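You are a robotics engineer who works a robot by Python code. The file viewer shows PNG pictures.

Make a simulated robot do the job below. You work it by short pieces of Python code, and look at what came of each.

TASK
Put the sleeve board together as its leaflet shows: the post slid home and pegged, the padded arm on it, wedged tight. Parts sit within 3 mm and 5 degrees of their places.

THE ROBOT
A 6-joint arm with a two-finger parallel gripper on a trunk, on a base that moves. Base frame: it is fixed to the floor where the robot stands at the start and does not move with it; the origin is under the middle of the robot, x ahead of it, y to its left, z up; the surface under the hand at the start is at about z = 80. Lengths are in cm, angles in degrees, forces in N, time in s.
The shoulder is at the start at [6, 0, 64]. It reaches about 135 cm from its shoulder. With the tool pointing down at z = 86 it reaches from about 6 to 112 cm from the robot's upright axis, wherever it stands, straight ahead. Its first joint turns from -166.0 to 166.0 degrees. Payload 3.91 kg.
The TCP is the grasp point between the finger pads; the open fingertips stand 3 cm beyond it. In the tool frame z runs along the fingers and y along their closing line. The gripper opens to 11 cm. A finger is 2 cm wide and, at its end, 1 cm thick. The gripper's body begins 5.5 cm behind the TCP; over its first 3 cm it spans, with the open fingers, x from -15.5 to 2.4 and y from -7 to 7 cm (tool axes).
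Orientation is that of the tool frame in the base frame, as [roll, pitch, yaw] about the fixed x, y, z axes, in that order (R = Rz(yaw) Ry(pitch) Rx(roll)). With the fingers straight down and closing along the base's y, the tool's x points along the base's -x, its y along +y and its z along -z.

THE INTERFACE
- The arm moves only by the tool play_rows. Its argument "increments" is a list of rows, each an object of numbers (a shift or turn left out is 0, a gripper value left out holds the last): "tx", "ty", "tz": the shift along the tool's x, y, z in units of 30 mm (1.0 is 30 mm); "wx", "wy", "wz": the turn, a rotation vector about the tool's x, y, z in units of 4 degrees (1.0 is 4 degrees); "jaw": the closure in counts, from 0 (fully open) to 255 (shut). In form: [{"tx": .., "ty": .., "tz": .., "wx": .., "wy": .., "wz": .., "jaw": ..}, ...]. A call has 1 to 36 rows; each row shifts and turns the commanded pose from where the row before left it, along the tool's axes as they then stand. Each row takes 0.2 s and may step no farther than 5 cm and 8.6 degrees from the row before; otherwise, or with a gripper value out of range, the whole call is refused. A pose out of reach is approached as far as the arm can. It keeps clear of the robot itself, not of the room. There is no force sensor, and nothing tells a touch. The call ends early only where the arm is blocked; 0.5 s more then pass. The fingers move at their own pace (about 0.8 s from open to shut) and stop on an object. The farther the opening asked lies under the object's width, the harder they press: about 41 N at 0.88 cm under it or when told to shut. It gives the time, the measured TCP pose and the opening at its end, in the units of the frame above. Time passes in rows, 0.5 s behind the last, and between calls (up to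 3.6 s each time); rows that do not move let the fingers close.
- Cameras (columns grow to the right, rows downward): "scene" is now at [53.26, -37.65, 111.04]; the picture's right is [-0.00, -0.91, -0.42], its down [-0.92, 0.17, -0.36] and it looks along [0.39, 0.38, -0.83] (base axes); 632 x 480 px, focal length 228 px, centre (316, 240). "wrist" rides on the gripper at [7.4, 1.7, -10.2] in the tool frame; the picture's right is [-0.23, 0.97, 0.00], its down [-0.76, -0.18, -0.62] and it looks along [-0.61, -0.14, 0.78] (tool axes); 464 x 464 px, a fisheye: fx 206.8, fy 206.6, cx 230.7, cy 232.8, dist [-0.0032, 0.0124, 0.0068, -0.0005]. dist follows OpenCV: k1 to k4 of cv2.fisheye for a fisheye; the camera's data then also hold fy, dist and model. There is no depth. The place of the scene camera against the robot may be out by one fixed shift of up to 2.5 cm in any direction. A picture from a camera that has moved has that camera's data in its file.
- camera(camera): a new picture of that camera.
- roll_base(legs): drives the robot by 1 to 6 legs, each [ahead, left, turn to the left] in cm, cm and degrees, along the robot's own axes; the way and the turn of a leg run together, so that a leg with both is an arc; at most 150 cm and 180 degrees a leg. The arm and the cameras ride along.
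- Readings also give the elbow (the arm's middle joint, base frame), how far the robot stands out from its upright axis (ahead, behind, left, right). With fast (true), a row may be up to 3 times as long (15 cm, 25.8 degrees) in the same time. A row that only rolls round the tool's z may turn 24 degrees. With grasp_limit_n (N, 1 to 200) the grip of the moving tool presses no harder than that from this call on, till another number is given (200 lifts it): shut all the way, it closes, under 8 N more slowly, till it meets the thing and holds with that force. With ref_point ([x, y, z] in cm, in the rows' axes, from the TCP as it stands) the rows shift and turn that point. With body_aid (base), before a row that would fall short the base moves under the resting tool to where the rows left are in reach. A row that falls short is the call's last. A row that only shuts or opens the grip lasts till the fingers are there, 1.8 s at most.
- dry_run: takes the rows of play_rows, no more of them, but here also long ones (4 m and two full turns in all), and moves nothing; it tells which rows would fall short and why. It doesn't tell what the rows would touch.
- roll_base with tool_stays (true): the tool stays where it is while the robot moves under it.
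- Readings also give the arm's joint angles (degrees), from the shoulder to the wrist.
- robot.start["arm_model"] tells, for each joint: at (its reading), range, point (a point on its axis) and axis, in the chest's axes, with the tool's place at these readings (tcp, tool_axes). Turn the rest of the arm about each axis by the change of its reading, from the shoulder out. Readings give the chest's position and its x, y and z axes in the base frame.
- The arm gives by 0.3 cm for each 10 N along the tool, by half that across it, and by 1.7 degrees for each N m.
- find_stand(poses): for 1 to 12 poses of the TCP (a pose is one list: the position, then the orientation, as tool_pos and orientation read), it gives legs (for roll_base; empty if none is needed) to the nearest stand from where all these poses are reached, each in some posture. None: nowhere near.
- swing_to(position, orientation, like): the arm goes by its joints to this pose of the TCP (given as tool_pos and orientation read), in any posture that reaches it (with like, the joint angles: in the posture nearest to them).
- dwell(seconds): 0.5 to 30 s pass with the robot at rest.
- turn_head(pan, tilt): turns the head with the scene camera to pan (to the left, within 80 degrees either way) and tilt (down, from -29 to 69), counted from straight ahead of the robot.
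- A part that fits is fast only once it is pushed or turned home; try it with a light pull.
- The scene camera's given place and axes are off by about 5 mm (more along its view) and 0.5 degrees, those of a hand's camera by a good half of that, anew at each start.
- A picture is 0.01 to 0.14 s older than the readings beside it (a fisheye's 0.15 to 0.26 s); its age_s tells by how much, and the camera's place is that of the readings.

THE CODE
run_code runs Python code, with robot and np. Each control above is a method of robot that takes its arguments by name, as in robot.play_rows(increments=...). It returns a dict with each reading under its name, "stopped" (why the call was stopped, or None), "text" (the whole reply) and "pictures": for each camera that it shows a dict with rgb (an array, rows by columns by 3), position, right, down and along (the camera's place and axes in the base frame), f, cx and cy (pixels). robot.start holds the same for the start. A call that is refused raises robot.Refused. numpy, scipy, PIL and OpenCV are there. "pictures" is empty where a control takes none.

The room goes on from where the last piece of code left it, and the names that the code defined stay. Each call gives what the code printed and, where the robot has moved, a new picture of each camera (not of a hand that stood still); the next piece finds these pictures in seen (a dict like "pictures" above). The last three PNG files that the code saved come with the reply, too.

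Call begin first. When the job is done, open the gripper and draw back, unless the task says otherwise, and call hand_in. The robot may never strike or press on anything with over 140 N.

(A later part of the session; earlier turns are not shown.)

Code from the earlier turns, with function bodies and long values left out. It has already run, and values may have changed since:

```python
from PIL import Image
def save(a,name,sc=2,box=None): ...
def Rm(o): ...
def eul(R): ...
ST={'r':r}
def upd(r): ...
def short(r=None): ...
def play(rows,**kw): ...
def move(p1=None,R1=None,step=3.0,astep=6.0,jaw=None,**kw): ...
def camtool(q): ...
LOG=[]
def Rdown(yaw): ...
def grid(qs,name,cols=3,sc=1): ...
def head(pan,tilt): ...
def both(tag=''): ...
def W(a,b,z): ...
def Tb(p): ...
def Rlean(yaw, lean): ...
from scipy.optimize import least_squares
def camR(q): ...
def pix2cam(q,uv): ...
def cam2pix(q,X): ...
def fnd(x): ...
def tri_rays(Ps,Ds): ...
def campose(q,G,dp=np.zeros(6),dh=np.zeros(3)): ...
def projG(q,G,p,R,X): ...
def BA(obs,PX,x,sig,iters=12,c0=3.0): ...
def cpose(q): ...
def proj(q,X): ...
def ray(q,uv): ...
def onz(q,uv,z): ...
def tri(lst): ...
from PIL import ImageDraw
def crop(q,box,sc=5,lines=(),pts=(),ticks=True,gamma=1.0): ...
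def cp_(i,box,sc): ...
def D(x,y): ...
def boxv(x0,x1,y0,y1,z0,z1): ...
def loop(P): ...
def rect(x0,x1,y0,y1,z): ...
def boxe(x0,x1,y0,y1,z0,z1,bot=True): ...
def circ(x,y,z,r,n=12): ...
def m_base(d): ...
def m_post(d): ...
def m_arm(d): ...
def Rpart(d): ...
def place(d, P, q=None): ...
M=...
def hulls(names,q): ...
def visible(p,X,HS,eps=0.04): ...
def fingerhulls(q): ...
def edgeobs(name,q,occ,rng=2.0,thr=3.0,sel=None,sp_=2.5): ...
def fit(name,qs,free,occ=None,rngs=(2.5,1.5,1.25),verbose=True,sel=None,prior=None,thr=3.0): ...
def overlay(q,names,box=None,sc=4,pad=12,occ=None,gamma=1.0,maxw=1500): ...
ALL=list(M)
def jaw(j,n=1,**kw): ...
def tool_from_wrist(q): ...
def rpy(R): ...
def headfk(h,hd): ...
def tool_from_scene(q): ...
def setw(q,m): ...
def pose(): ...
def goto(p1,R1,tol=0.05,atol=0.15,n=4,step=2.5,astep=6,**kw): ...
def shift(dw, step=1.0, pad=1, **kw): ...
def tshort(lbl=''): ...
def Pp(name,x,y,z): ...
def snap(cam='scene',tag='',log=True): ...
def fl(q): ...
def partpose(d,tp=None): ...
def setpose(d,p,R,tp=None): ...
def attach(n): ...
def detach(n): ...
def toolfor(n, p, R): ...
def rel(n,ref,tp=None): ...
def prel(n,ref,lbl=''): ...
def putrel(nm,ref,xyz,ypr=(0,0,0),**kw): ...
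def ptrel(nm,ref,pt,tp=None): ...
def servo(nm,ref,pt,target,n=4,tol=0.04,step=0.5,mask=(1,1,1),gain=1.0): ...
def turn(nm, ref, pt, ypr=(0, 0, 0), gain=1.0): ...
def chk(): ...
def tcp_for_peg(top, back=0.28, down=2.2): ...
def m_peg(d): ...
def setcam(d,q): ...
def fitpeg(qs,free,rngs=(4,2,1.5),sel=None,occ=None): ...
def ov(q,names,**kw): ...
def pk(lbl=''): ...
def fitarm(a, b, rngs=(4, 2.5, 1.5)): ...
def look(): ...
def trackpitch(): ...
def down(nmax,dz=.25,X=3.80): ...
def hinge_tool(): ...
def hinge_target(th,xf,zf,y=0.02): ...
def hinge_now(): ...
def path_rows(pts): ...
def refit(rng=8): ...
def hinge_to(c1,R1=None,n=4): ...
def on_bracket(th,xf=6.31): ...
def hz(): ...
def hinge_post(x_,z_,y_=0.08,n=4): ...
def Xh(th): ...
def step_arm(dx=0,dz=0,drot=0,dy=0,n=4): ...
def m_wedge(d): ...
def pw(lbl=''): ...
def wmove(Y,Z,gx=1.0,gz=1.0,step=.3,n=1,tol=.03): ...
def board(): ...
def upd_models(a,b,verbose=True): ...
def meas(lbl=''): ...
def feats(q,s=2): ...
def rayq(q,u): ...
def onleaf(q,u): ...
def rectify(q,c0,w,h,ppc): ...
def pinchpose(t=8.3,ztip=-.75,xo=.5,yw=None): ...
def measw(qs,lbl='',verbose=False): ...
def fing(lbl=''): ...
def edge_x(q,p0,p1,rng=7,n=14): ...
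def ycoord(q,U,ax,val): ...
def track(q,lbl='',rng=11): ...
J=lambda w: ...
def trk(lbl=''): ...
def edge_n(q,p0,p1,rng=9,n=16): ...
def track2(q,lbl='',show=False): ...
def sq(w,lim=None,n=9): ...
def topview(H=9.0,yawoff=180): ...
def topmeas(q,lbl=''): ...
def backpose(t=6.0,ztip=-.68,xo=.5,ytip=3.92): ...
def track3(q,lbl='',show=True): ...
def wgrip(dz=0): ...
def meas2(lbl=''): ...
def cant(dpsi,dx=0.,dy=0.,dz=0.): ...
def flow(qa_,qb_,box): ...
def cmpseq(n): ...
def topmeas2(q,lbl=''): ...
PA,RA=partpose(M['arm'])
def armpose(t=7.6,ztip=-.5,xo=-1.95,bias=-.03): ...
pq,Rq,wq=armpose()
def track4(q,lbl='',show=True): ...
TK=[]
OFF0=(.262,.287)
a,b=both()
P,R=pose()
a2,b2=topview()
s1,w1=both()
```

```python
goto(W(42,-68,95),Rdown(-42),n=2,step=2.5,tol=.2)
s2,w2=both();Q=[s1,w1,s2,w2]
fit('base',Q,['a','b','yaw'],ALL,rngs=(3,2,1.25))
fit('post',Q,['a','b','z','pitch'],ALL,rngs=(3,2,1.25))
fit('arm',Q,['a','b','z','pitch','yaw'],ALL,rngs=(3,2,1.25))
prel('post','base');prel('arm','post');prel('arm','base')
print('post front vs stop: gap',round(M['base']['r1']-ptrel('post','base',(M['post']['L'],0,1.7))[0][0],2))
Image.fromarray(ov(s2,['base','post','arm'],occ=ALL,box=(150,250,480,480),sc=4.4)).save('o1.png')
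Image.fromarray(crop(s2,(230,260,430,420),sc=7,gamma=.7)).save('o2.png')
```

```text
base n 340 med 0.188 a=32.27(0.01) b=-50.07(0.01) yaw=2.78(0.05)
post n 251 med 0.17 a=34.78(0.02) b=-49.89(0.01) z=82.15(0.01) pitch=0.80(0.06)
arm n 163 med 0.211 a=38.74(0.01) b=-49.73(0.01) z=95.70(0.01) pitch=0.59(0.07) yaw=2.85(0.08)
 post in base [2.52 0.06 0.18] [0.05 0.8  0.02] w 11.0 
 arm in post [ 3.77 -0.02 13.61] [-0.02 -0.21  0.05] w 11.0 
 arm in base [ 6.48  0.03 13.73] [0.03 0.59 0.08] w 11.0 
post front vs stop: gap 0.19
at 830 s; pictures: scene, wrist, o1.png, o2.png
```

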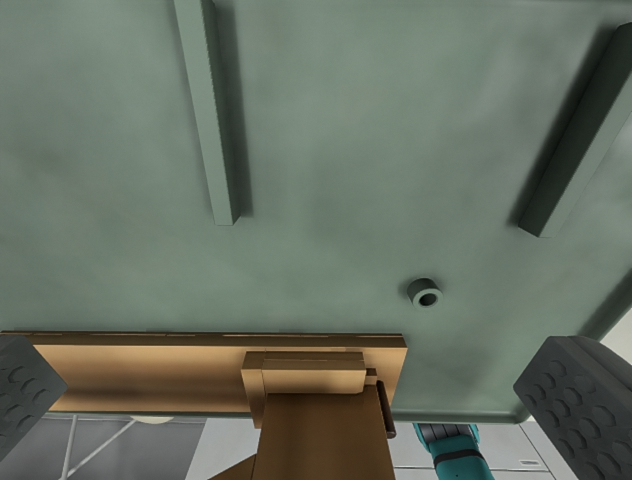

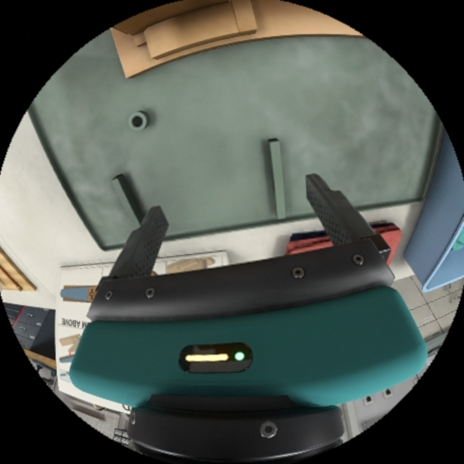

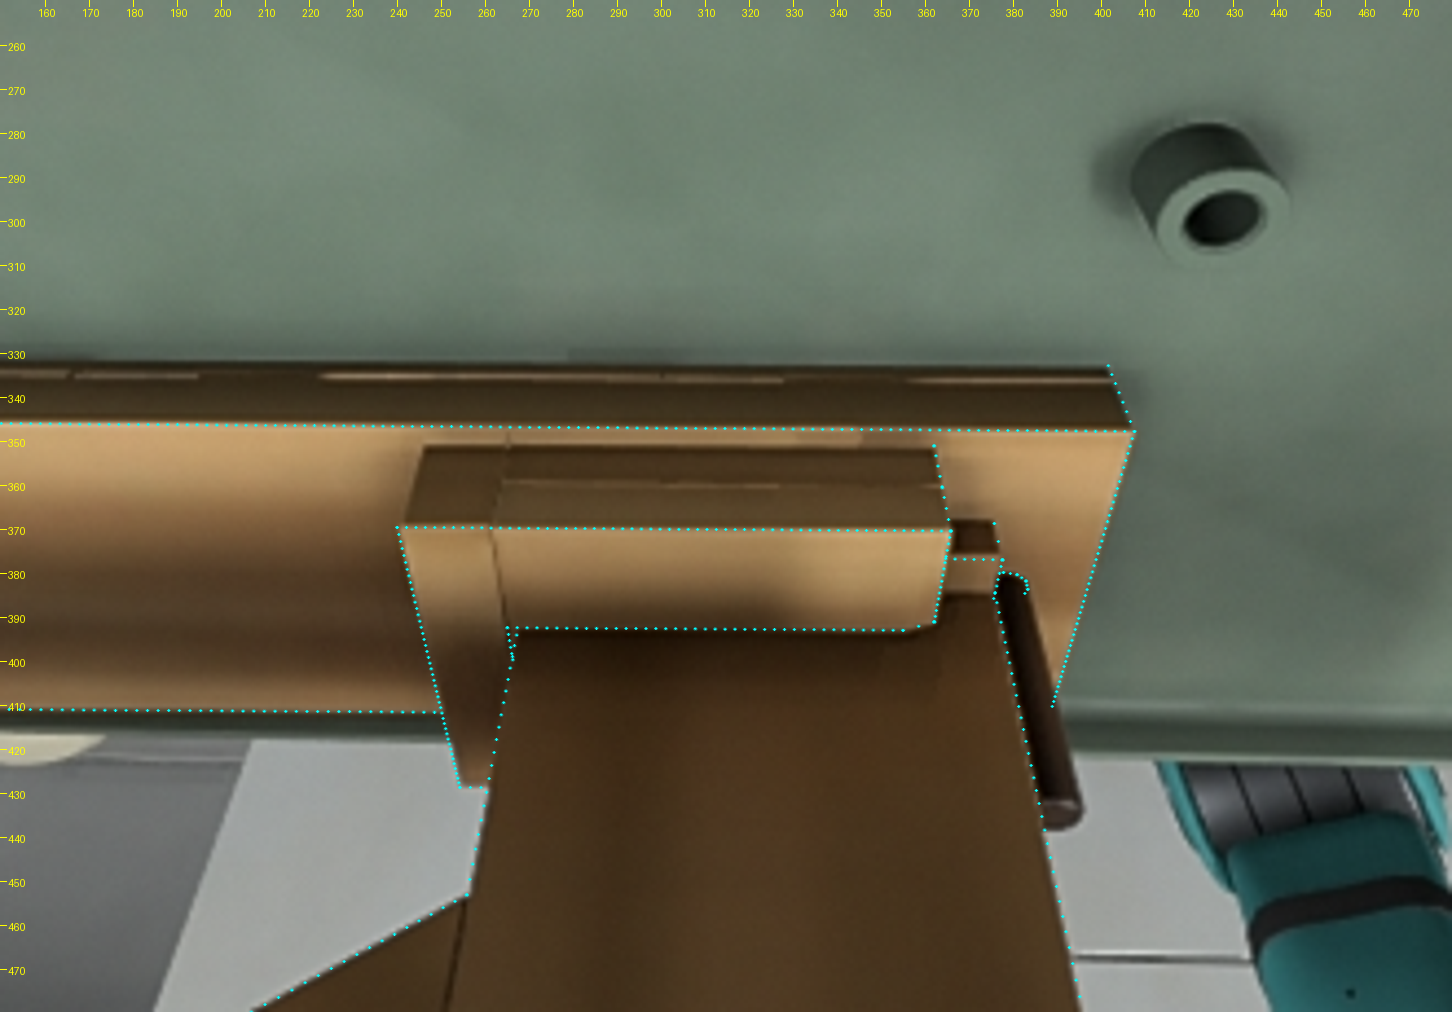

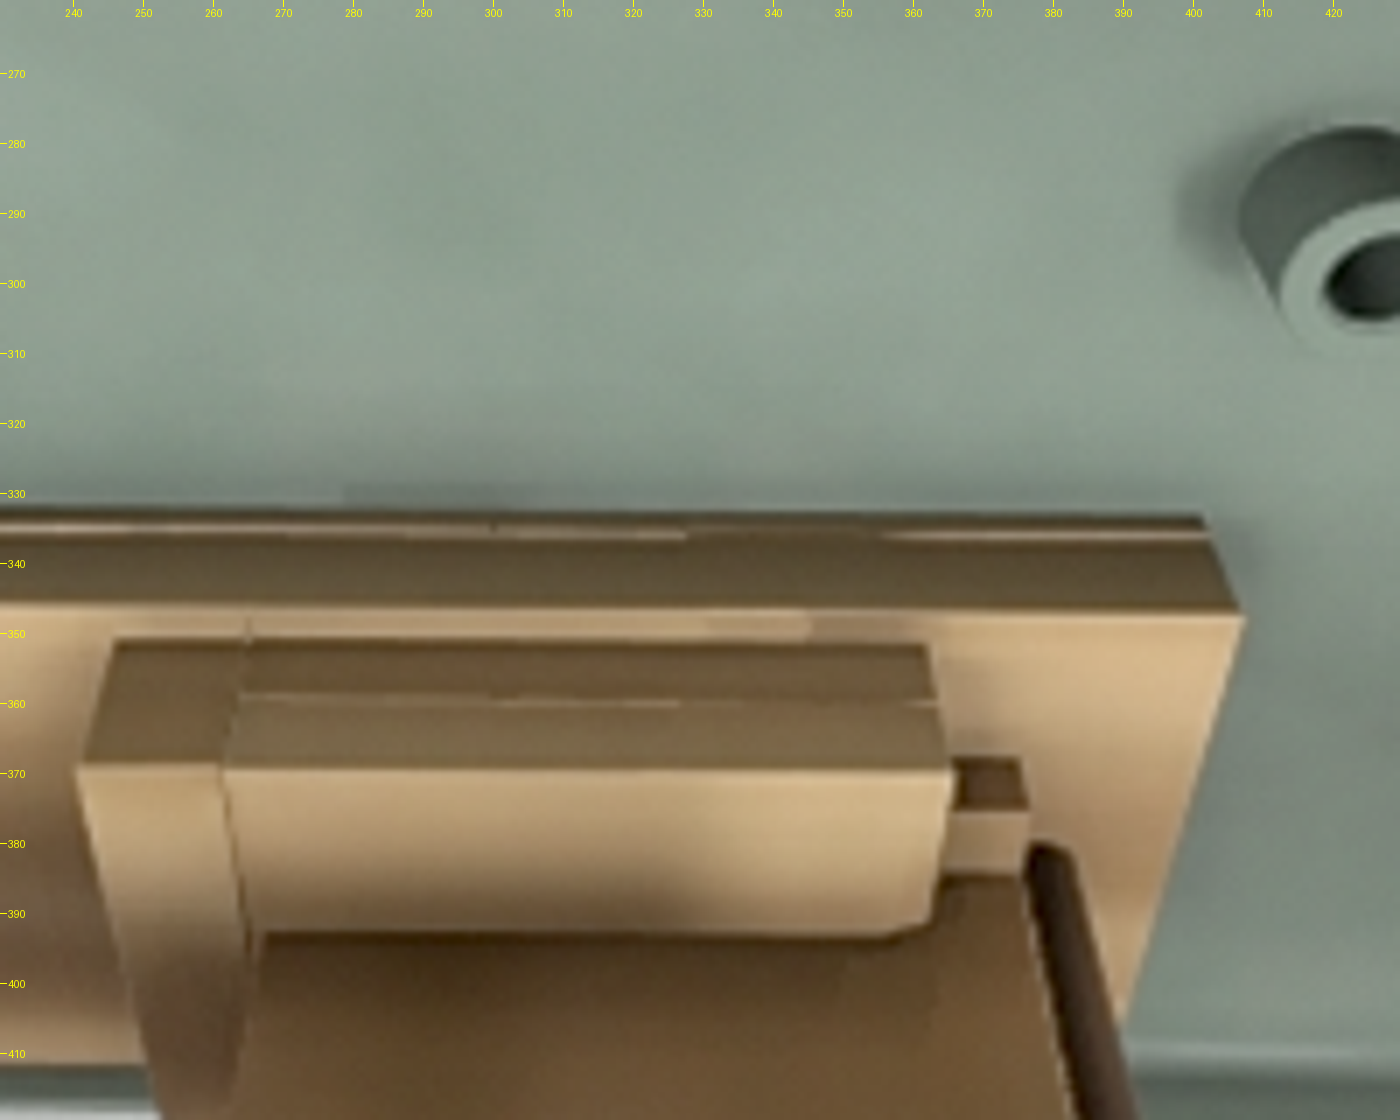

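```python
pb0,Rb0=partpose(M['base']);hp=Tb(pb0+Rb0@np.array([2.0,0,0]));M['peg'].update(a=float(hp[0]),b=float(hp[1]))
fitpeg(Q,['a','b','z','pitch'],rngs=(2.5,1.5,1.25));prel('peg','base')
Image.fromarray(ov(s2,['peg'],occ=ALL,box=(345,355,420,450),sc=10,gamma=.7)).save('o1.png')
goto(W(42,-66,114),Rdown(-42),n=1,step=3)
head(0,0)
goto(W(38,-60,124),Rdown(-42),n=1,step=3)
goto(W(22,-58,124),Rdown(20),n=1,step=3)
head(0,-20)
goto(W(12,-62,116),Rlean(45,20),n=1,step=3)
upd(robot.dwell(seconds=10));a,b=both();print(ST['r']['width'],np.round(Tb(pose()[0]),1))
save(a['rgb'],'fin.png',sc=2.2);save(LOG[0]['rgb'],'first.png',sc=2)
```

```text
peg n 42 med 0.102 a=34.29(0.05) b=-50.10(0.05) z=80.84(0.03) pitch=-0.57(0.59)
 peg in base [ 2.02 -0.13 -1.13] [-0.47 -0.57 -2.78] w 11.0 
11.0 [ 12.1 -62.  115.9]
at 852 s; pictures: scene, wrist, o1.png, fin.png, first.png
```

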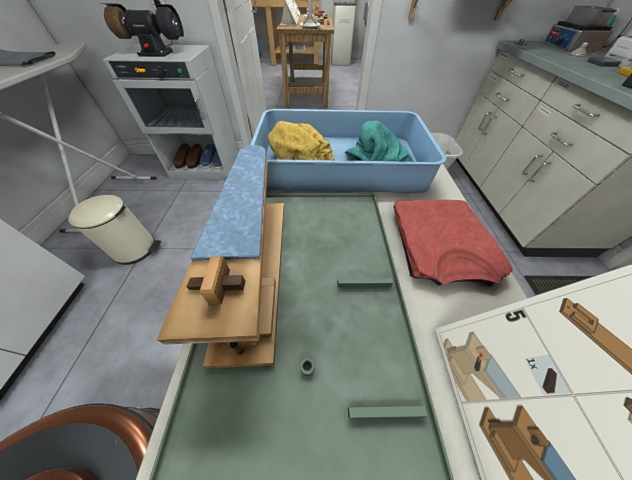

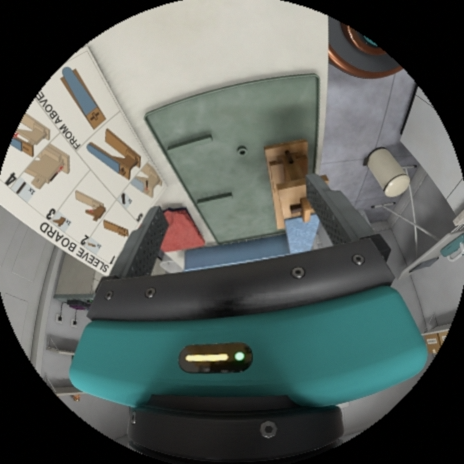

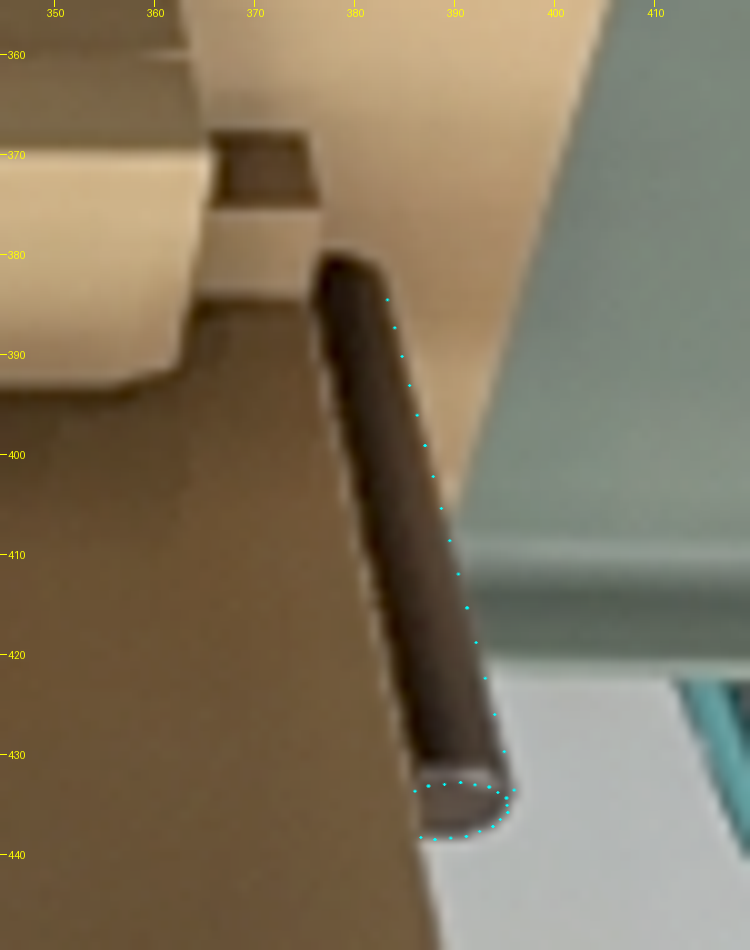

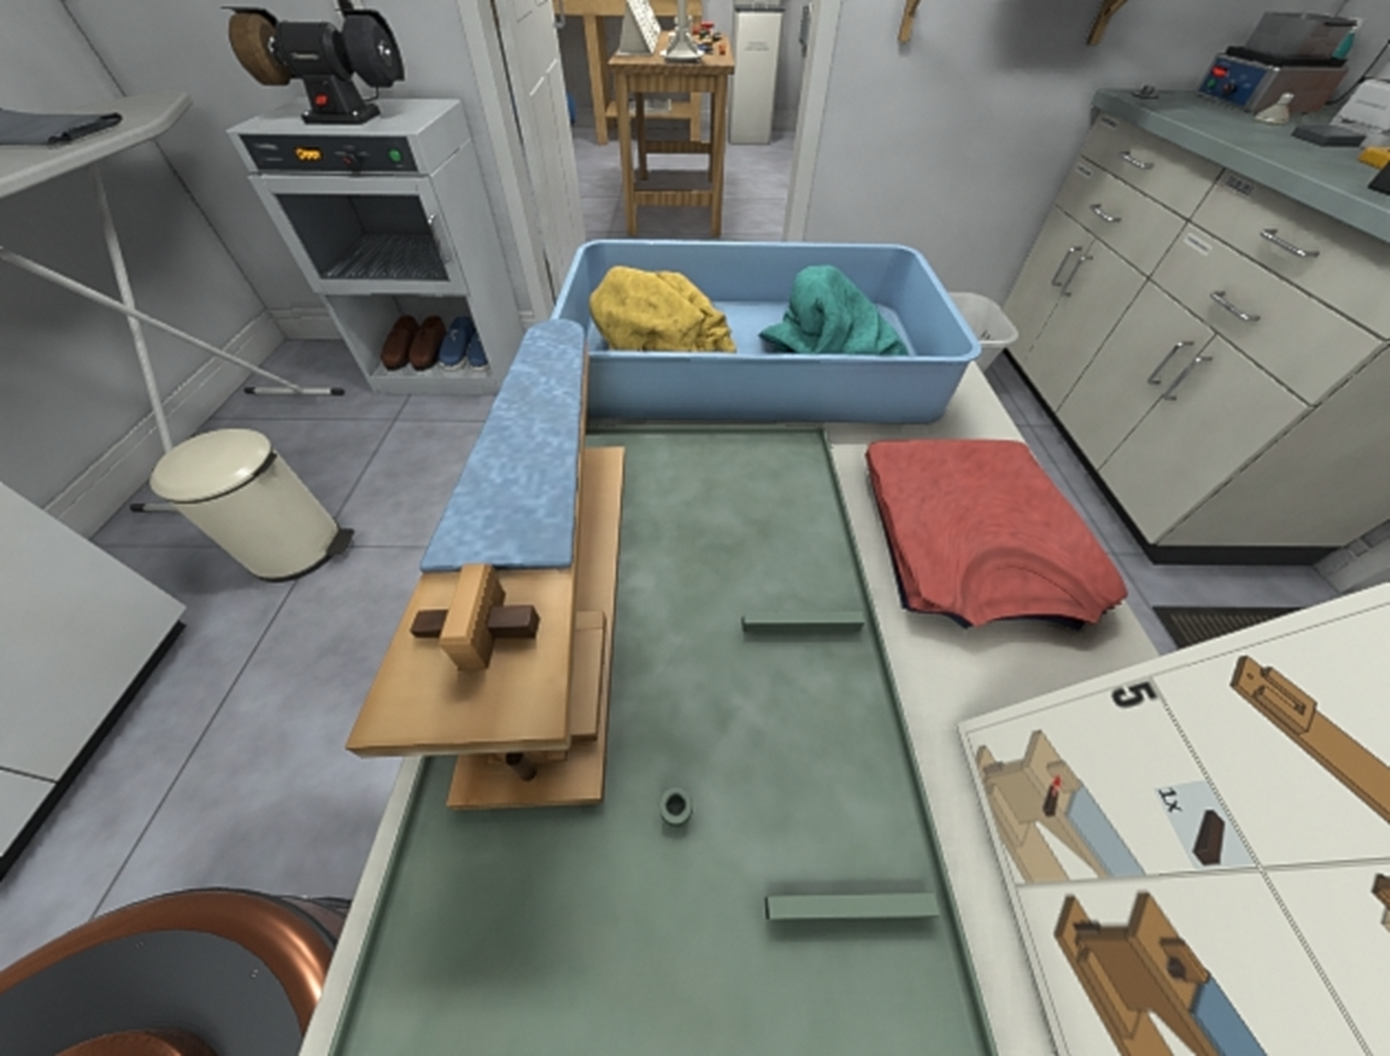

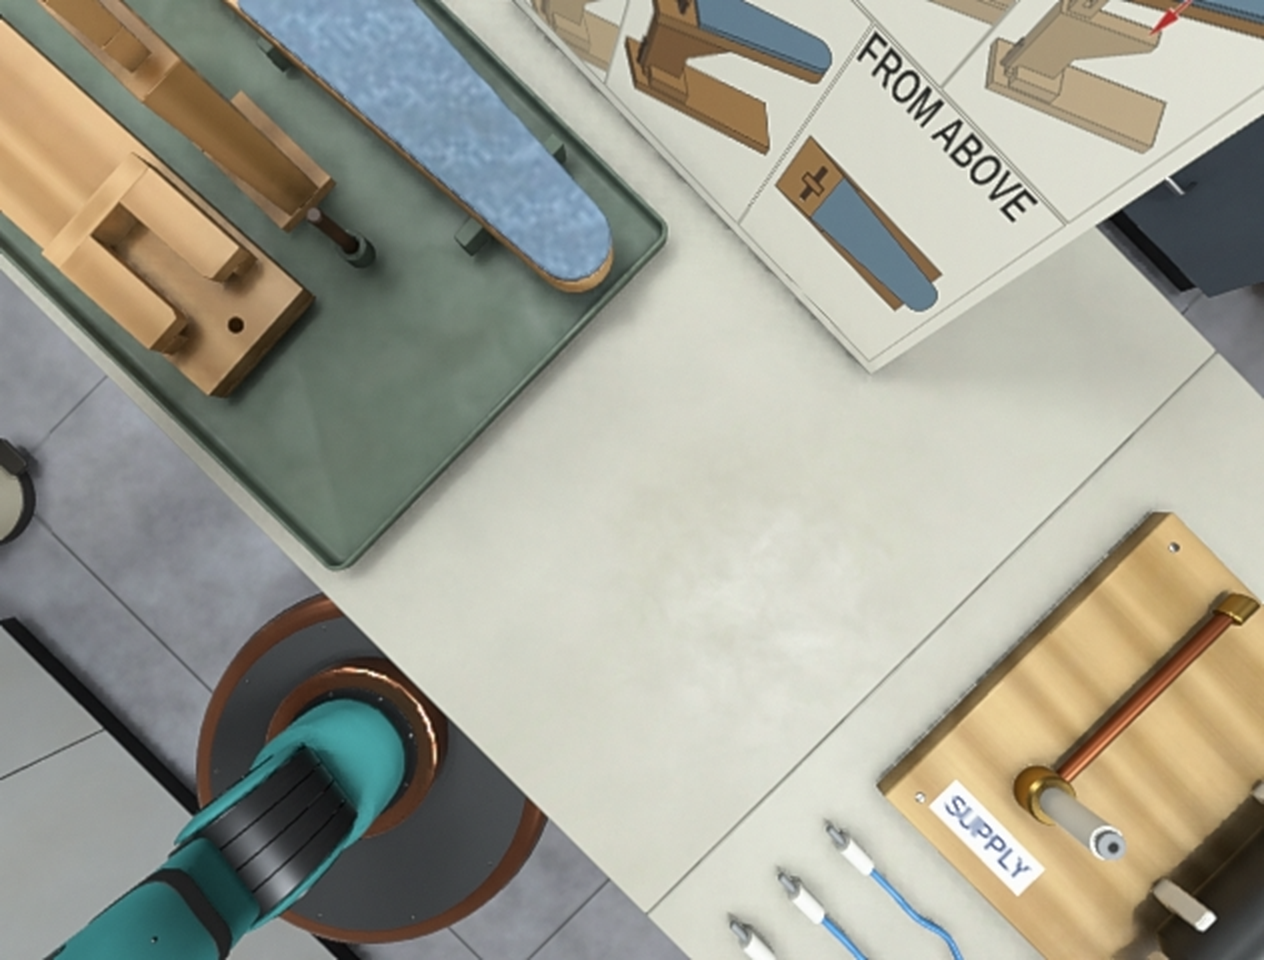

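Request:
hand_in()

```text
Handed in.
```

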